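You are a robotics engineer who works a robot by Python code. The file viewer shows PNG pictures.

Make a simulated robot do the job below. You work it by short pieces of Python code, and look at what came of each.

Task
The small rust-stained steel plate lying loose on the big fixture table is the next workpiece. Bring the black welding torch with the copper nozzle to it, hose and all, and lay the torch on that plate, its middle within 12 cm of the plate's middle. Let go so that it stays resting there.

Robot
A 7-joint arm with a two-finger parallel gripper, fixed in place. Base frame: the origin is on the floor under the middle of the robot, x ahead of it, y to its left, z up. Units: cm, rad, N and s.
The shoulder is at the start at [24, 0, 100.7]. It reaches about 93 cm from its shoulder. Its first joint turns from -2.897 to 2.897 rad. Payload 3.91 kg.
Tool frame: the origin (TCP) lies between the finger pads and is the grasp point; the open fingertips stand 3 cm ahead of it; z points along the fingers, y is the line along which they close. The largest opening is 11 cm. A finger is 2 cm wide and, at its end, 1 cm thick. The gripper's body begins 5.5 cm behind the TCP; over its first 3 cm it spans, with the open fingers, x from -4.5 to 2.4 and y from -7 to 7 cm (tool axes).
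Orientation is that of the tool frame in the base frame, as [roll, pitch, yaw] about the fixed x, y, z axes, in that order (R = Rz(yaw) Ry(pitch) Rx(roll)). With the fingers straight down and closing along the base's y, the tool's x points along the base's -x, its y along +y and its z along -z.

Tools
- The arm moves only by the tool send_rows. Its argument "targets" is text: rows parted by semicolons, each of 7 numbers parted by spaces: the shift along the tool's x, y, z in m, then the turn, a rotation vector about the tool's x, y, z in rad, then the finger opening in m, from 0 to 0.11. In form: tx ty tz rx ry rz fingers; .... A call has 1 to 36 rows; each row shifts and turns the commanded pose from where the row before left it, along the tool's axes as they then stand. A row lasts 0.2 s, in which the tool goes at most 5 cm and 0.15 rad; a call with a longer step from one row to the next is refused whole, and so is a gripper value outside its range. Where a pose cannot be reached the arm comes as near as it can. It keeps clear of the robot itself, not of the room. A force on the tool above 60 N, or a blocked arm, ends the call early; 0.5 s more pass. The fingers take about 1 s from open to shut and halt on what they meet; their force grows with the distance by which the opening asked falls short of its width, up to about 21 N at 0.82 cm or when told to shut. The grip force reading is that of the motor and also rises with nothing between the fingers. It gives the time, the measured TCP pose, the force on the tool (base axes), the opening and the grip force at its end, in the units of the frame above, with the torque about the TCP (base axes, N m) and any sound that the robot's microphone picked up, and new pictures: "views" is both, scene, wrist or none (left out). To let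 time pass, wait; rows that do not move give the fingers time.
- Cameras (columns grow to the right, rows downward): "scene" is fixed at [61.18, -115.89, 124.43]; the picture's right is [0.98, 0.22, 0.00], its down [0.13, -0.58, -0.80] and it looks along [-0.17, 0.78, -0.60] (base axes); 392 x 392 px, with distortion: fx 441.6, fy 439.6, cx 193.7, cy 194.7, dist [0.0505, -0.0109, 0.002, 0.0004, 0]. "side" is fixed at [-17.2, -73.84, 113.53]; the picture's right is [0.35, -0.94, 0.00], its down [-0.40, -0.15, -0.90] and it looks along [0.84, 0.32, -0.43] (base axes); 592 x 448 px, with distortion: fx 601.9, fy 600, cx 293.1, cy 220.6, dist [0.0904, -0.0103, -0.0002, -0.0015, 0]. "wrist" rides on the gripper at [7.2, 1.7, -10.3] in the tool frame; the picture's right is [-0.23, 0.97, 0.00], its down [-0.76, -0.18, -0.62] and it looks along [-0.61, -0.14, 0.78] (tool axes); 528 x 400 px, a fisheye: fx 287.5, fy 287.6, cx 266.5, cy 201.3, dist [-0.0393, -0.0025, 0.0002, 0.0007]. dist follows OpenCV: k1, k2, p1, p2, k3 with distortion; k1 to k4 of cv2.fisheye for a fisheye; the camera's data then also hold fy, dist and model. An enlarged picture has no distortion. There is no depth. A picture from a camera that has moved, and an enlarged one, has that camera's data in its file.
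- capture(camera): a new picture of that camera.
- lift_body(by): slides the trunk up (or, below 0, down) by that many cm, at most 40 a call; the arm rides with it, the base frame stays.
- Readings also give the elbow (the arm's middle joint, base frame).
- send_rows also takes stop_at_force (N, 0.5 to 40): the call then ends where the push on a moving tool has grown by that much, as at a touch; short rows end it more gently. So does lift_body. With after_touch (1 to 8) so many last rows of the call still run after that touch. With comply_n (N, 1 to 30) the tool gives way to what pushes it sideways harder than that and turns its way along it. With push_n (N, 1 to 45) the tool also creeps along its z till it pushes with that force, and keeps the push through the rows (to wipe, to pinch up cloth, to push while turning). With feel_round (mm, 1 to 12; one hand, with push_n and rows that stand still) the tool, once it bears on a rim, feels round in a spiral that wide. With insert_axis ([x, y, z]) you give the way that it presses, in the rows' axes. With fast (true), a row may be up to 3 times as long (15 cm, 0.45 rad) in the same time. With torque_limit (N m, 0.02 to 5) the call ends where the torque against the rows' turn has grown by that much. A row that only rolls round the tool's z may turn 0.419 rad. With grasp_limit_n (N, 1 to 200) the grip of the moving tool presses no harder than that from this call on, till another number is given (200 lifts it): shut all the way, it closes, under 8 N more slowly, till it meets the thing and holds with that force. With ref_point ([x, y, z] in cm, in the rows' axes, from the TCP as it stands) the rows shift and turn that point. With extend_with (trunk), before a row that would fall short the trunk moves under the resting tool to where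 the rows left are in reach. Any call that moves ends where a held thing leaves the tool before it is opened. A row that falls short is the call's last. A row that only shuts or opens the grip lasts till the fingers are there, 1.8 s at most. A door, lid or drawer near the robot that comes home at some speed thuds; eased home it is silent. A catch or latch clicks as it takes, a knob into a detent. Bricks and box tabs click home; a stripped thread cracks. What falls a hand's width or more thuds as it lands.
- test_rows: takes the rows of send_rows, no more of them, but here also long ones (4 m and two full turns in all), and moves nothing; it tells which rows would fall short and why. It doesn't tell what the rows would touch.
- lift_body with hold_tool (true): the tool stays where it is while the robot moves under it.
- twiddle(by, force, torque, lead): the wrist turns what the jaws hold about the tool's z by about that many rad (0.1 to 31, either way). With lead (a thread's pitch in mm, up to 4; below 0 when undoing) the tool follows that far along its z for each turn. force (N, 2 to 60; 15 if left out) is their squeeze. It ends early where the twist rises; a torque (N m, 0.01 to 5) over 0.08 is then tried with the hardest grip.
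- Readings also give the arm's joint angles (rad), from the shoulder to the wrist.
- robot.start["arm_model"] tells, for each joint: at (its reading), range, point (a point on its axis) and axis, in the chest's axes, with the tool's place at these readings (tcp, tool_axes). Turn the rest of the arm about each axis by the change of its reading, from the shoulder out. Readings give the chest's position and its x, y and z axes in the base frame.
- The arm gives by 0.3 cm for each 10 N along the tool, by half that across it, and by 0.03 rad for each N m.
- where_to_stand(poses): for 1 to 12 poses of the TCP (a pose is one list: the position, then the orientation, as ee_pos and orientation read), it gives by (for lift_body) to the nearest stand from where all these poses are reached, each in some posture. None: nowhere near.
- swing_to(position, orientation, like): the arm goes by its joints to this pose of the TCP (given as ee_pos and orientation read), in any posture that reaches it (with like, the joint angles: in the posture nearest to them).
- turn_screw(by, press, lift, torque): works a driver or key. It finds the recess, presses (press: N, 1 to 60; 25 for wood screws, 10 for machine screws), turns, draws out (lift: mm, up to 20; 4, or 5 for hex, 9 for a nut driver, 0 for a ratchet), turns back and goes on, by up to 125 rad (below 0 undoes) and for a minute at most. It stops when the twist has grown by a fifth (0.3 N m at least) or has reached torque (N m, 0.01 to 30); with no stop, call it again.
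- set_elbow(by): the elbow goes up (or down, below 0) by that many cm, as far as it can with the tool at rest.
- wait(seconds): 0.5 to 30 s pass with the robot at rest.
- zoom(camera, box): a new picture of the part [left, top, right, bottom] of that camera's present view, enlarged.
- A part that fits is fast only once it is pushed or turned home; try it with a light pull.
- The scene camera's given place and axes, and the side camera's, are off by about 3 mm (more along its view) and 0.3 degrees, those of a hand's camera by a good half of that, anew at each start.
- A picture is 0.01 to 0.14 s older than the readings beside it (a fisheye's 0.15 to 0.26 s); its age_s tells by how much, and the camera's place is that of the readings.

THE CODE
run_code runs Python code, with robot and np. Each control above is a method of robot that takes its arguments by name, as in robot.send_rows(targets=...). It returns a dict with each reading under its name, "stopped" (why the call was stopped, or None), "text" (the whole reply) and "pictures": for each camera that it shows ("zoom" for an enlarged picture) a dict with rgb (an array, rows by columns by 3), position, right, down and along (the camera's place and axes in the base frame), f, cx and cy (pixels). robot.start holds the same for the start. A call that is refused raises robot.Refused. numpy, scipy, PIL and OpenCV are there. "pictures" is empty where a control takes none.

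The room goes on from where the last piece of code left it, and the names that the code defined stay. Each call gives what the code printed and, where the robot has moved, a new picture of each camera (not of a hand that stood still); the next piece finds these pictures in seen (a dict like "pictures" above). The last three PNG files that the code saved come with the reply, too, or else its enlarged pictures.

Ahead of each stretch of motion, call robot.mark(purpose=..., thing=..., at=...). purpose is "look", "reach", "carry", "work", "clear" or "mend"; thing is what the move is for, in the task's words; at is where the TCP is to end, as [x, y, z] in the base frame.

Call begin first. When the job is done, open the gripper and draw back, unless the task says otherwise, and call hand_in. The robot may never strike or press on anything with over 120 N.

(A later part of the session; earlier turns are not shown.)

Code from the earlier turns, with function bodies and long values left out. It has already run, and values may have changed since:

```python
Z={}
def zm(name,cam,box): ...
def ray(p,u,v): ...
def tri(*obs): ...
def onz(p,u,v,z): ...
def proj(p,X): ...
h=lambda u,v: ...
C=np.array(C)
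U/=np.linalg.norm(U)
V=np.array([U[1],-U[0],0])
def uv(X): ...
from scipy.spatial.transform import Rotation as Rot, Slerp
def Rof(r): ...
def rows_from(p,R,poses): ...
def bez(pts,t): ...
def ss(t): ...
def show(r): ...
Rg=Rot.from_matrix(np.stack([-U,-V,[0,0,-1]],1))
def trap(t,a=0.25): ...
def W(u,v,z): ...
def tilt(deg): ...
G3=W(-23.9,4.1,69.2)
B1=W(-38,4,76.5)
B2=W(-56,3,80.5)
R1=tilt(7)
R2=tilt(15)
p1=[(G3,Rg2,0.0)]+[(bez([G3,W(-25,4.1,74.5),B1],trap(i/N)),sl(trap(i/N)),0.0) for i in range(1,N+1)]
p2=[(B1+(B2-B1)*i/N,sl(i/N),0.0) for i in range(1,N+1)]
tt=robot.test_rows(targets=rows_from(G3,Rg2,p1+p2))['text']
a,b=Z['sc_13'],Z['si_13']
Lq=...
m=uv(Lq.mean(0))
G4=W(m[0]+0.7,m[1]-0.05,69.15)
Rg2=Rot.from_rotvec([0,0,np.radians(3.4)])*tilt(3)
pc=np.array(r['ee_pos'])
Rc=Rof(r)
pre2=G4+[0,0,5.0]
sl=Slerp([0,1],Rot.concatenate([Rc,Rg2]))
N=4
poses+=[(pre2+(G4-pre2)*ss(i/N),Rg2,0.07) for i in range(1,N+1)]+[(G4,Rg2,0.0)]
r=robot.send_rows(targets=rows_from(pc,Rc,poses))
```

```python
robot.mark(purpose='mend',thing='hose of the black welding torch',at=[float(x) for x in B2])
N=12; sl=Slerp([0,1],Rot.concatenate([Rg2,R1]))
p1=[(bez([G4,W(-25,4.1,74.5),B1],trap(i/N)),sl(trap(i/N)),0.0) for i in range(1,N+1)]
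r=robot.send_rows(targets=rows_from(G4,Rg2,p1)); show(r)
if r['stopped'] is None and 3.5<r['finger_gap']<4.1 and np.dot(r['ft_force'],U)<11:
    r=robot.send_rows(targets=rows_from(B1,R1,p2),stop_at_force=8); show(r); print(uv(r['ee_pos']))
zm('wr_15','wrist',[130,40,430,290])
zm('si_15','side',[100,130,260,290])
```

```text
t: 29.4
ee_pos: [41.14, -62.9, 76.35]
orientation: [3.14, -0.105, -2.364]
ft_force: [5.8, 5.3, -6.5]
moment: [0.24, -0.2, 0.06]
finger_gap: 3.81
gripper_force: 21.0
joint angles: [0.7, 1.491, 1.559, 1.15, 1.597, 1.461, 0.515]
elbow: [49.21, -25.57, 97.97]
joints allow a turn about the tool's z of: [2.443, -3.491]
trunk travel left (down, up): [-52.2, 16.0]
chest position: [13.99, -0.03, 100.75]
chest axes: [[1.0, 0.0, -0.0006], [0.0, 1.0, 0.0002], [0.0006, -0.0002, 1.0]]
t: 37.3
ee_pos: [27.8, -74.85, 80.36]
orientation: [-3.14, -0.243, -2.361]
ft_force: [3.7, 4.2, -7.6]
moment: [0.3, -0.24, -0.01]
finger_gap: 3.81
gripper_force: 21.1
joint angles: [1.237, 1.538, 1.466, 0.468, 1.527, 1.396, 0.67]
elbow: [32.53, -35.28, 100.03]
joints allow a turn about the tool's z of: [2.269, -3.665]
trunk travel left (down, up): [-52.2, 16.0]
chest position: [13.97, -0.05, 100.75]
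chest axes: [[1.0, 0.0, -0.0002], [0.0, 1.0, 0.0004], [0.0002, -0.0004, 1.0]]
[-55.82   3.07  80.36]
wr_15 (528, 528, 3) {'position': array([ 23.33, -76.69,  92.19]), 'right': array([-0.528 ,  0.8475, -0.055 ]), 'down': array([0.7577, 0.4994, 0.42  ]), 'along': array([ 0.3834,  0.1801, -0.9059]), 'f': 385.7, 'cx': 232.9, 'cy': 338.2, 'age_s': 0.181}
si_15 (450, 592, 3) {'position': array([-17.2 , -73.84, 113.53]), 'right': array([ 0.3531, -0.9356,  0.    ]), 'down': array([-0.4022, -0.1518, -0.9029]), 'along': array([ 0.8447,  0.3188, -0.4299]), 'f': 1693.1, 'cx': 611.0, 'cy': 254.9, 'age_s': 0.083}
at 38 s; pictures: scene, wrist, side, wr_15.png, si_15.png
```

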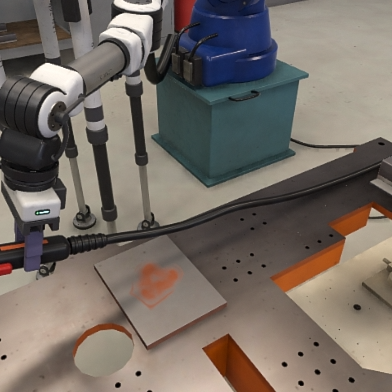

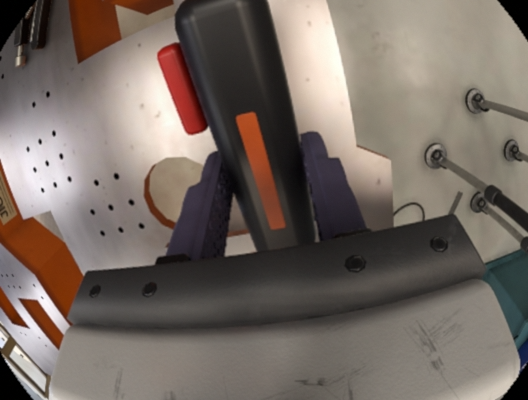

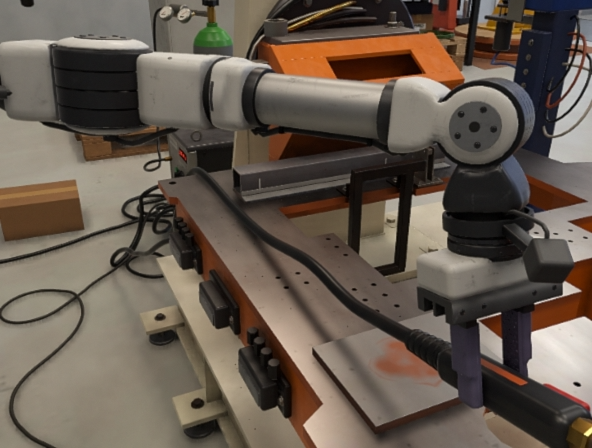

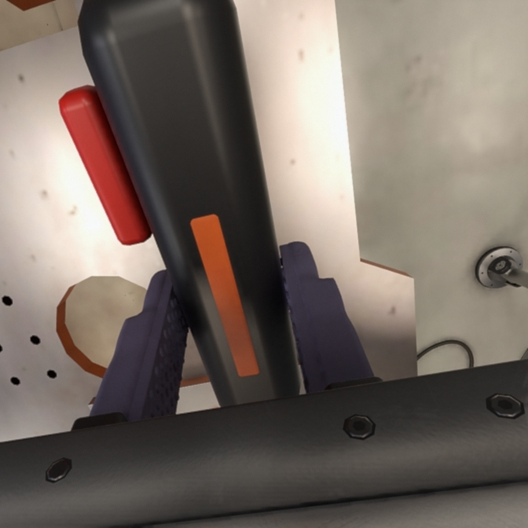

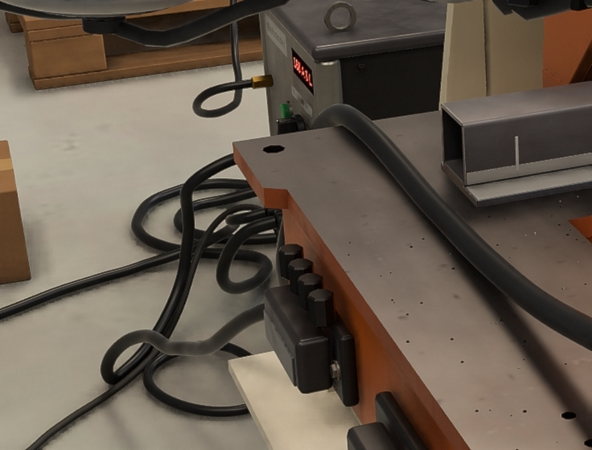

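```python
H=W(-36.2,5.0,70.8); T4=W(-36.0,5.0,69.65)
robot.mark(purpose='carry',thing='black welding torch',at=[float(x) for x in T4])
Rf=Rot.from_rotvec([0,0,np.radians(3)])*Rg
N=16; sl=Slerp([0,1],Rot.concatenate([R2,Rf]))
p3=[(bez([B2,W(-45,4.5,73.5),H],trap(i/N)),sl(trap(i/N)),0.0) for i in range(1,N+1)]+[(H,Rf,0.0)]*4
r=robot.send_rows(targets=rows_from(B2,R2,p3)); show(r); print(uv(r['ee_pos']),np.dot(r['mean force'],U),np.dot(r['mean force'],V))
zm('wr_16','wrist',[130,40,430,290])
zm('si_16','side',[100,130,400,360])
zm('sc_16','scene',[20,130,392,392])
```

```text
t: 42.0
ee_pos: [43.05, -62.67, 70.9]
orientation: [-3.141, 0.001, -2.312]
ft_force: [0.3, -0.2, -6.0]
mean force: [0.04, -0.02, -5.8]
moment: [0.08, -0.13, 0.07]
finger_gap: 3.81
gripper_force: 20.8
joint angles: [0.754, 1.436, 1.618, 1.035, 1.663, 1.463, 0.517]
elbow: [47.61, -26.8, 95.68]
joints allow a turn about the tool's z of: [2.443, -3.491]
trunk travel left (down, up): [-52.2, 16.0]
chest position: [13.97, -0.05, 100.72]
chest axes: [[1.0, 0.0, -0.0003], [0.0, 1.0, 0.0004], [0.0003, -0.0004, 1.0]]
[-36.41   5.06  70.9 ] 0.014534563086417138 0.042293574877124776
wr_16 (528, 528, 3) {'position': array([ 36.76, -66.86,  81.23]), 'right': array([-0.5637,  0.826 ,  0.0013]), 'down': array([0.6458, 0.4398, 0.6241]), 'along': array([ 0.515 ,  0.3526, -0.7813]), 'f': 385.7, 'cx': 232.9, 'cy': 338.2, 'age_s': 0.181}
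si_16 (450, 592, 3) {'position': array([-17.2 , -73.84, 113.53]), 'right': array([ 0.3531, -0.9356,  0.    ]), 'down': array([-0.4022, -0.1518, -0.9029]), 'along': array([ 0.8447,  0.3188, -0.4299]), 'f': 1180.3, 'cx': 378.7, 'cy': 177.7, 'age_s': 0.059}
sc_16 (392, 392, 3) {'position': array([  61.18, -115.89,  124.43]), 'right': array([0.9762, 0.217 , 0.    ]), 'down': array([ 0.13  , -0.5846, -0.8009]), 'along': array([-0.1738,  0.7818, -0.5989]), 'f': 469.6, 'cx': 183.2, 'cy': 181.1, 'age_s': 0.104}
at 42 s; pictures: scene, wrist, side, wr_16.png, si_16.png, sc_16.png
```

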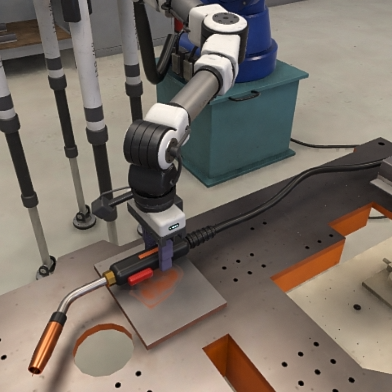

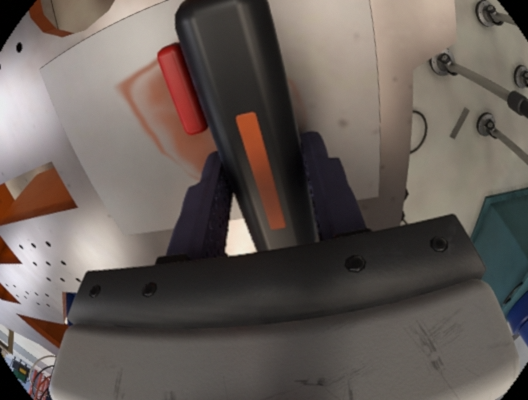

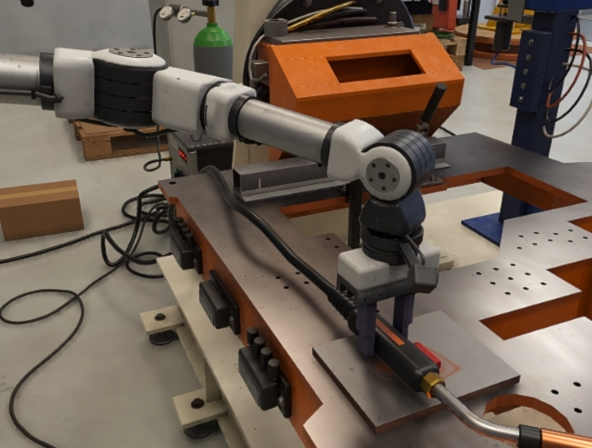

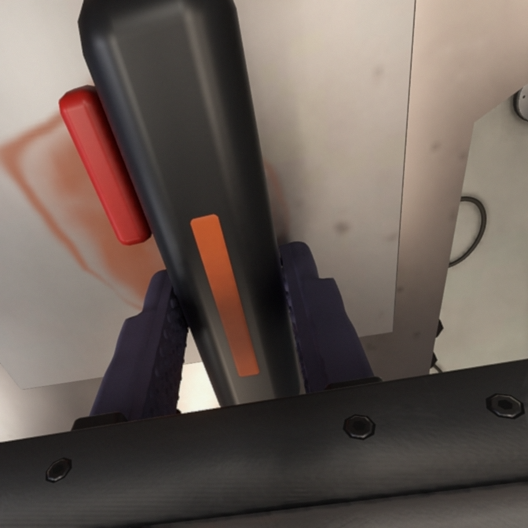

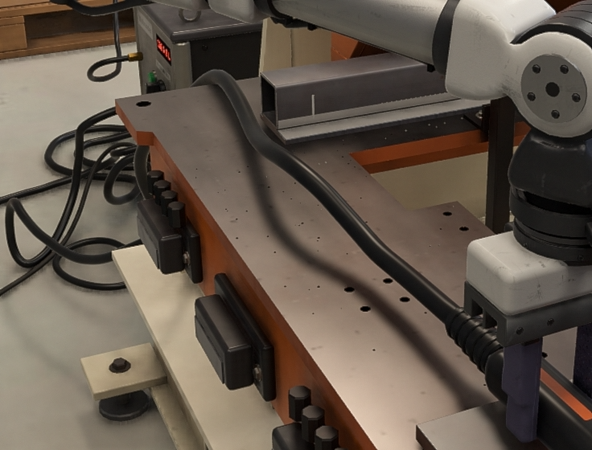

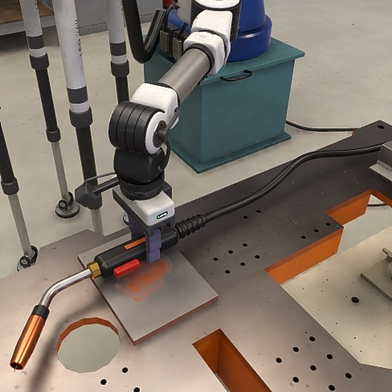

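```python
T4=W(-35.9,5.0,69.6)
Rf2=Rot.from_rotvec([0,0,np.radians(5)])*Rg
N=5; sl=Slerp([0,1],Rot.concatenate([Rf,Rf2]))
p4=[(H+(T4-H)*ss(i/N),sl(ss(i/3)),0.0) for i in range(1,N+1)]+[(T4,Rf2,0.0)]*2
r=robot.send_rows(targets=rows_from(H,Rf,p4)); show(r); print(uv(r['ee_pos']),np.dot(r['mean force'],U),np.dot(r['mean force'],V))
```

```text
t: 43.5
ee_pos: [43.22, -62.57, 69.8]
orientation: [3.141, 0.008, -2.28]
ft_force: [0.8, -1.5, 0.8]
mean force: [0.04, -1.58, 0.34]
moment: [0.3, -0.28, 0.03]
finger_gap: 3.81
gripper_force: 21.3
joint angles: [0.756, 1.424, 1.628, 1.025, 1.672, 1.454, 0.487]
elbow: [47.17, -27.17, 95.56]
joints allow a turn about the tool's z of: [2.443, -3.491]
trunk travel left (down, up): [-52.2, 16.0]
chest position: [13.95, -0.02, 100.73]
chest axes: [[1.0, 0.0, 0.0], [0.0, 1.0, 0.0001], [0.0, -0.0001, 1.0]]
[-36.22   5.11  69.8 ] -1.0782857889317685 1.1555517112564861
at 44 s; pictures: scene, wrist, side
```

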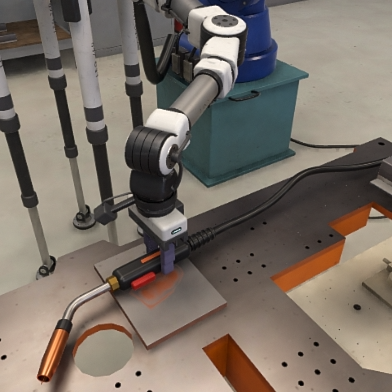

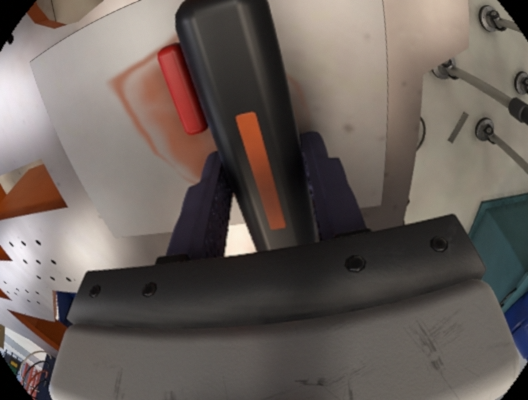

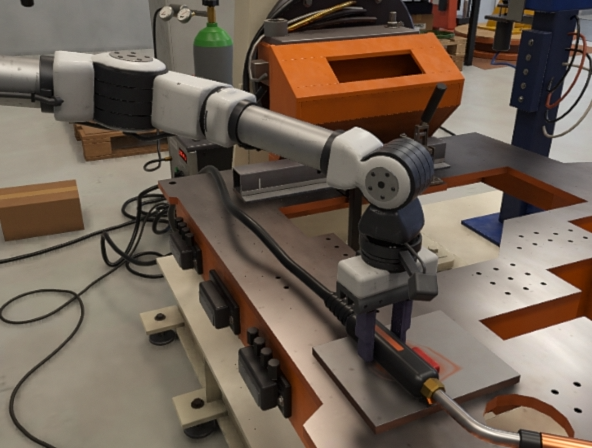

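```python
E=T4+[0,0,15]
robot.mark(purpose='clear',thing='black welding torch',at=[float(x) for x in E])
r=robot.send_rows(targets=rows_from(T4,Rf2,[(T4,Rf2,0.08)]*2)); show(r)
zm('wr_17','wrist',[130,40,430,290])
zm('sc_17','scene',[20,190,260,392])
```

```text
t: 45.1
ee_pos: [43.23, -62.56, 69.8]
orientation: [-3.14, 0.011, -2.278]
ft_force: [0.2, 0.2, 0.7]
mean force: [0.0, 0.11, -0.89]
moment: [0.04, -0.05, -0.01]
finger_gap: 7.99
gripper_force: 0.1
joint angles: [0.757, 1.424, 1.628, 1.025, 1.672, 1.454, 0.485]
elbow: [47.17, -27.17, 95.56]
joints allow a turn about the tool's z of: [2.443, -3.491]
trunk travel left (down, up): [-52.2, 16.1]
chest position: [13.95, -0.02, 100.72]
chest axes: [[1.0, 0.0, 0.0], [0.0, 1.0, 0.0], [0.0, 0.0, 1.0]]
wr_17 (528, 528, 3) {'position': array([ 37.08, -66.95,  80.1 ]), 'right': array([-5.940e-01,  8.046e-01,  2.000e-04]), 'down': array([0.6248, 0.4611, 0.6301]), 'along': array([ 0.5069,  0.3744, -0.7765]), 'f': 385.7, 'cx': 232.9, 'cy': 338.2, 'age_s': 0.174}
sc_17 (392, 392, 3) {'position': array([  61.18, -115.89,  124.43]), 'right': array([0.9762, 0.217 , 0.    ]), 'down': array([ 0.13  , -0.5846, -0.8009]), 'along': array([-0.1738,  0.7818, -0.5989]), 'f': 725.2, 'cx': 283.1, 'cy': 66.3, 'age_s': 0.098}
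at 45 s; pictures: scene, wrist, side, wr_17.png, sc_17.png
```

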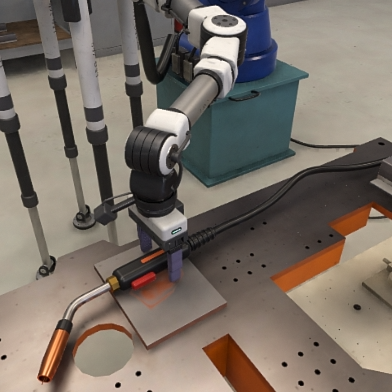

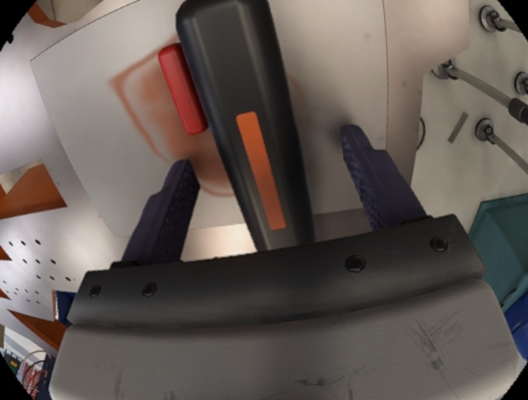

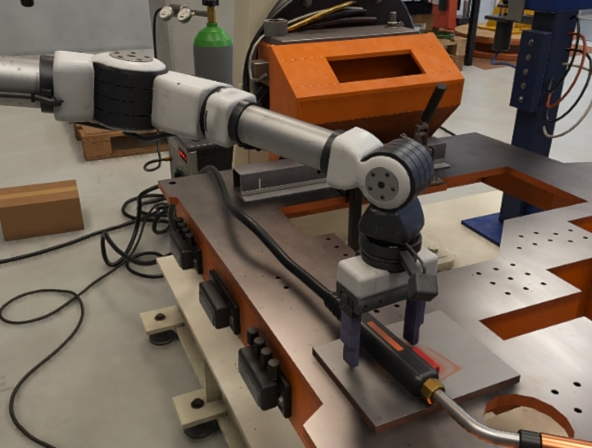

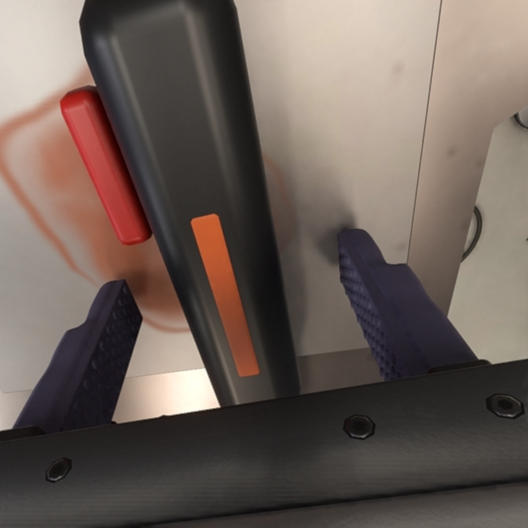

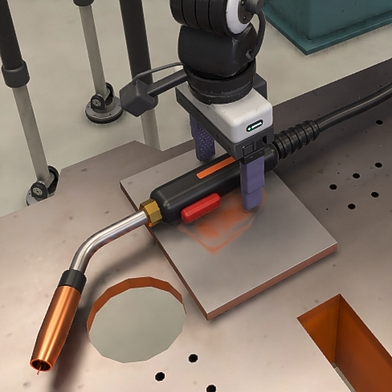

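```python
N=7
r=robot.send_rows(targets=rows_from(T4,Rf2,[(T4+(E-T4)*ss(i/N),Rf2,0.08) for i in range(1,N+1)])); show(r)
zm('sc_18','scene',[90,220,230,350])
robot.wait(seconds=4)
zm('sc_19','scene',[90,220,230,350])
zm('si_19','side',[300,280,530,448])
```

```text
t: 46.9
ee_pos: [43.12, -62.23, 84.89]
orientation: [-3.14, -0.001, -2.277]
ft_force: [0.6, -0.3, -0.1]
moment: [0.0, 0.03, 0.0]
finger_gap: 7.99
gripper_force: 0.0
joint angles: [0.726, 1.623, 1.518, 1.093, 1.55, 1.639, 0.457]
elbow: [48.33, -26.44, 102.71]
joints allow a turn about the tool's z of: [2.443, -3.491]
trunk travel left (down, up): [-52.2, 16.1]
chest position: [13.95, -0.02, 100.72]
chest axes: [[1.0, 0.0, 0.0], [0.0, 1.0, 0.0], [0.0, 0.0, 1.0]]
sc_18 (392, 392, 3) {'position': array([  61.18, -115.89,  124.43]), 'right': array([0.9762, 0.217 , 0.    ]), 'down': array([ 0.13  , -0.5846, -0.8009]), 'along': array([-0.1738,  0.7818, -0.5989]), 'f': 1239.4, 'cx': 290.2, 'cy': -56.6, 'age_s': 0.081}
sc_19 (392, 392, 3) {'position': array([  61.18, -115.89,  124.43]), 'right': array([0.9762, 0.217 , 0.    ]), 'down': array([ 0.13  , -0.5846, -0.8009]), 'along': array([-0.1738,  0.7818, -0.5989]), 'f': 1239.4, 'cx': 290.2, 'cy': -56.6, 'age_s': 0.09}
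si_19 (450, 592, 3) {'position': array([-17.2 , -73.84, 113.53]), 'right': array([ 0.3531, -0.9356,  0.    ]), 'down': array([-0.4022, -0.1518, -0.9029]), 'along': array([ 0.8447,  0.3188, -0.4299]), 'f': 1569.0, 'cx': -18.1, 'cy': -143.6, 'age_s': 0.11}
at 51 s; pictures: scene, wrist, side, sc_18.png, sc_19.png, si_19.png
```

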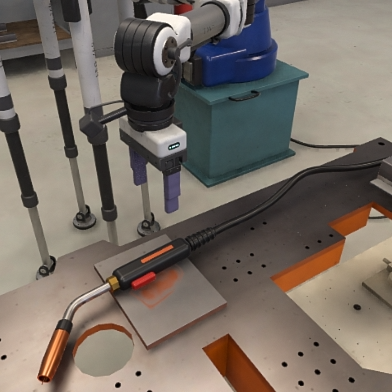

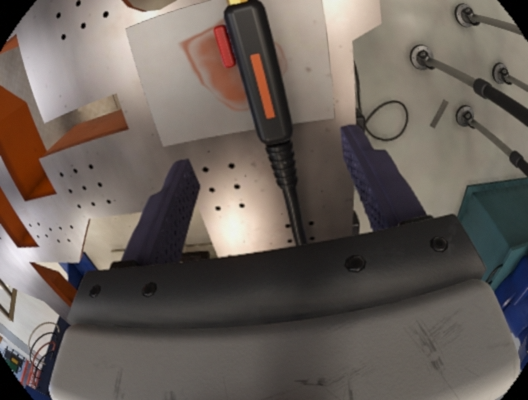

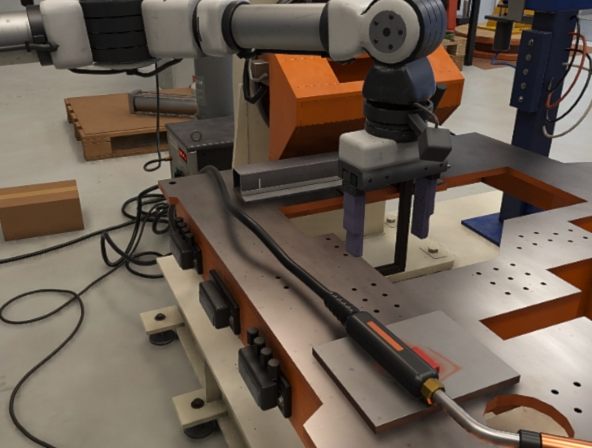

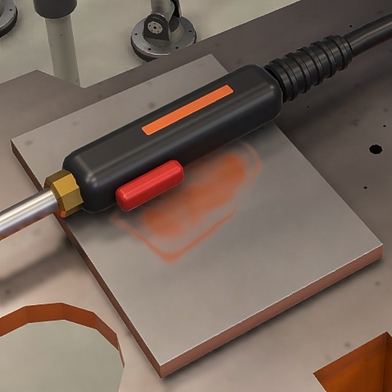

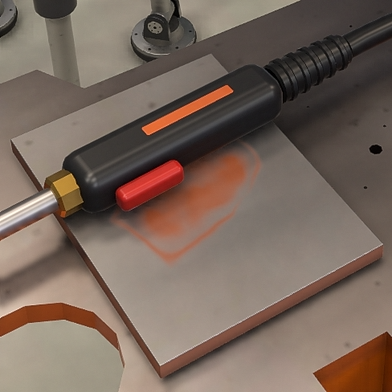

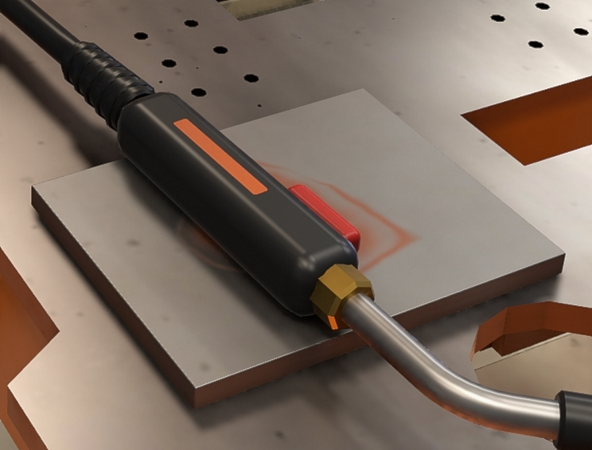

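```python
a,b=Z['sc_19'],Z['si_19']
pcn=np.mean([tri((a,*p),(b,*q))[0] for p,q in [((211,54),(31,186)),((383,245),(362,89)),((161,367),(565,254)),((10,140),(195,390))]],0)
lab=tri((a,187,110),(b,219,155))[0]; nut=tri((a,63,193),(b,342,296))[0]; rear=tri((a,345,50),(b,80,57))[0]
tip=onz(seen['scene'],44,381,68)
print('plate',pcn,'was',C.mean(0))
for n,x in [('handle',lab),('nut',nut),('tip-to-sleeve mid',(tip+rear)/2)]: print(n,x,np.linalg.norm((x-pcn)[:2]))
```

```text
plate [ 43.695  -66.3475  66.255 ] was [ 43.7525 -66.2625  66.1075]
handle [ 42.76 -62.93  69.69] 3.543096280091746
nut [ 36.97 -69.69  68.09] 7.509855607799655
tip-to-sleeve mid [ 42.645 -70.645  68.015] 4.423913002083123
at 51 s; pictures: none, as the robot has not moved
```

Request:
hand_in()

```text
Handed in.
```

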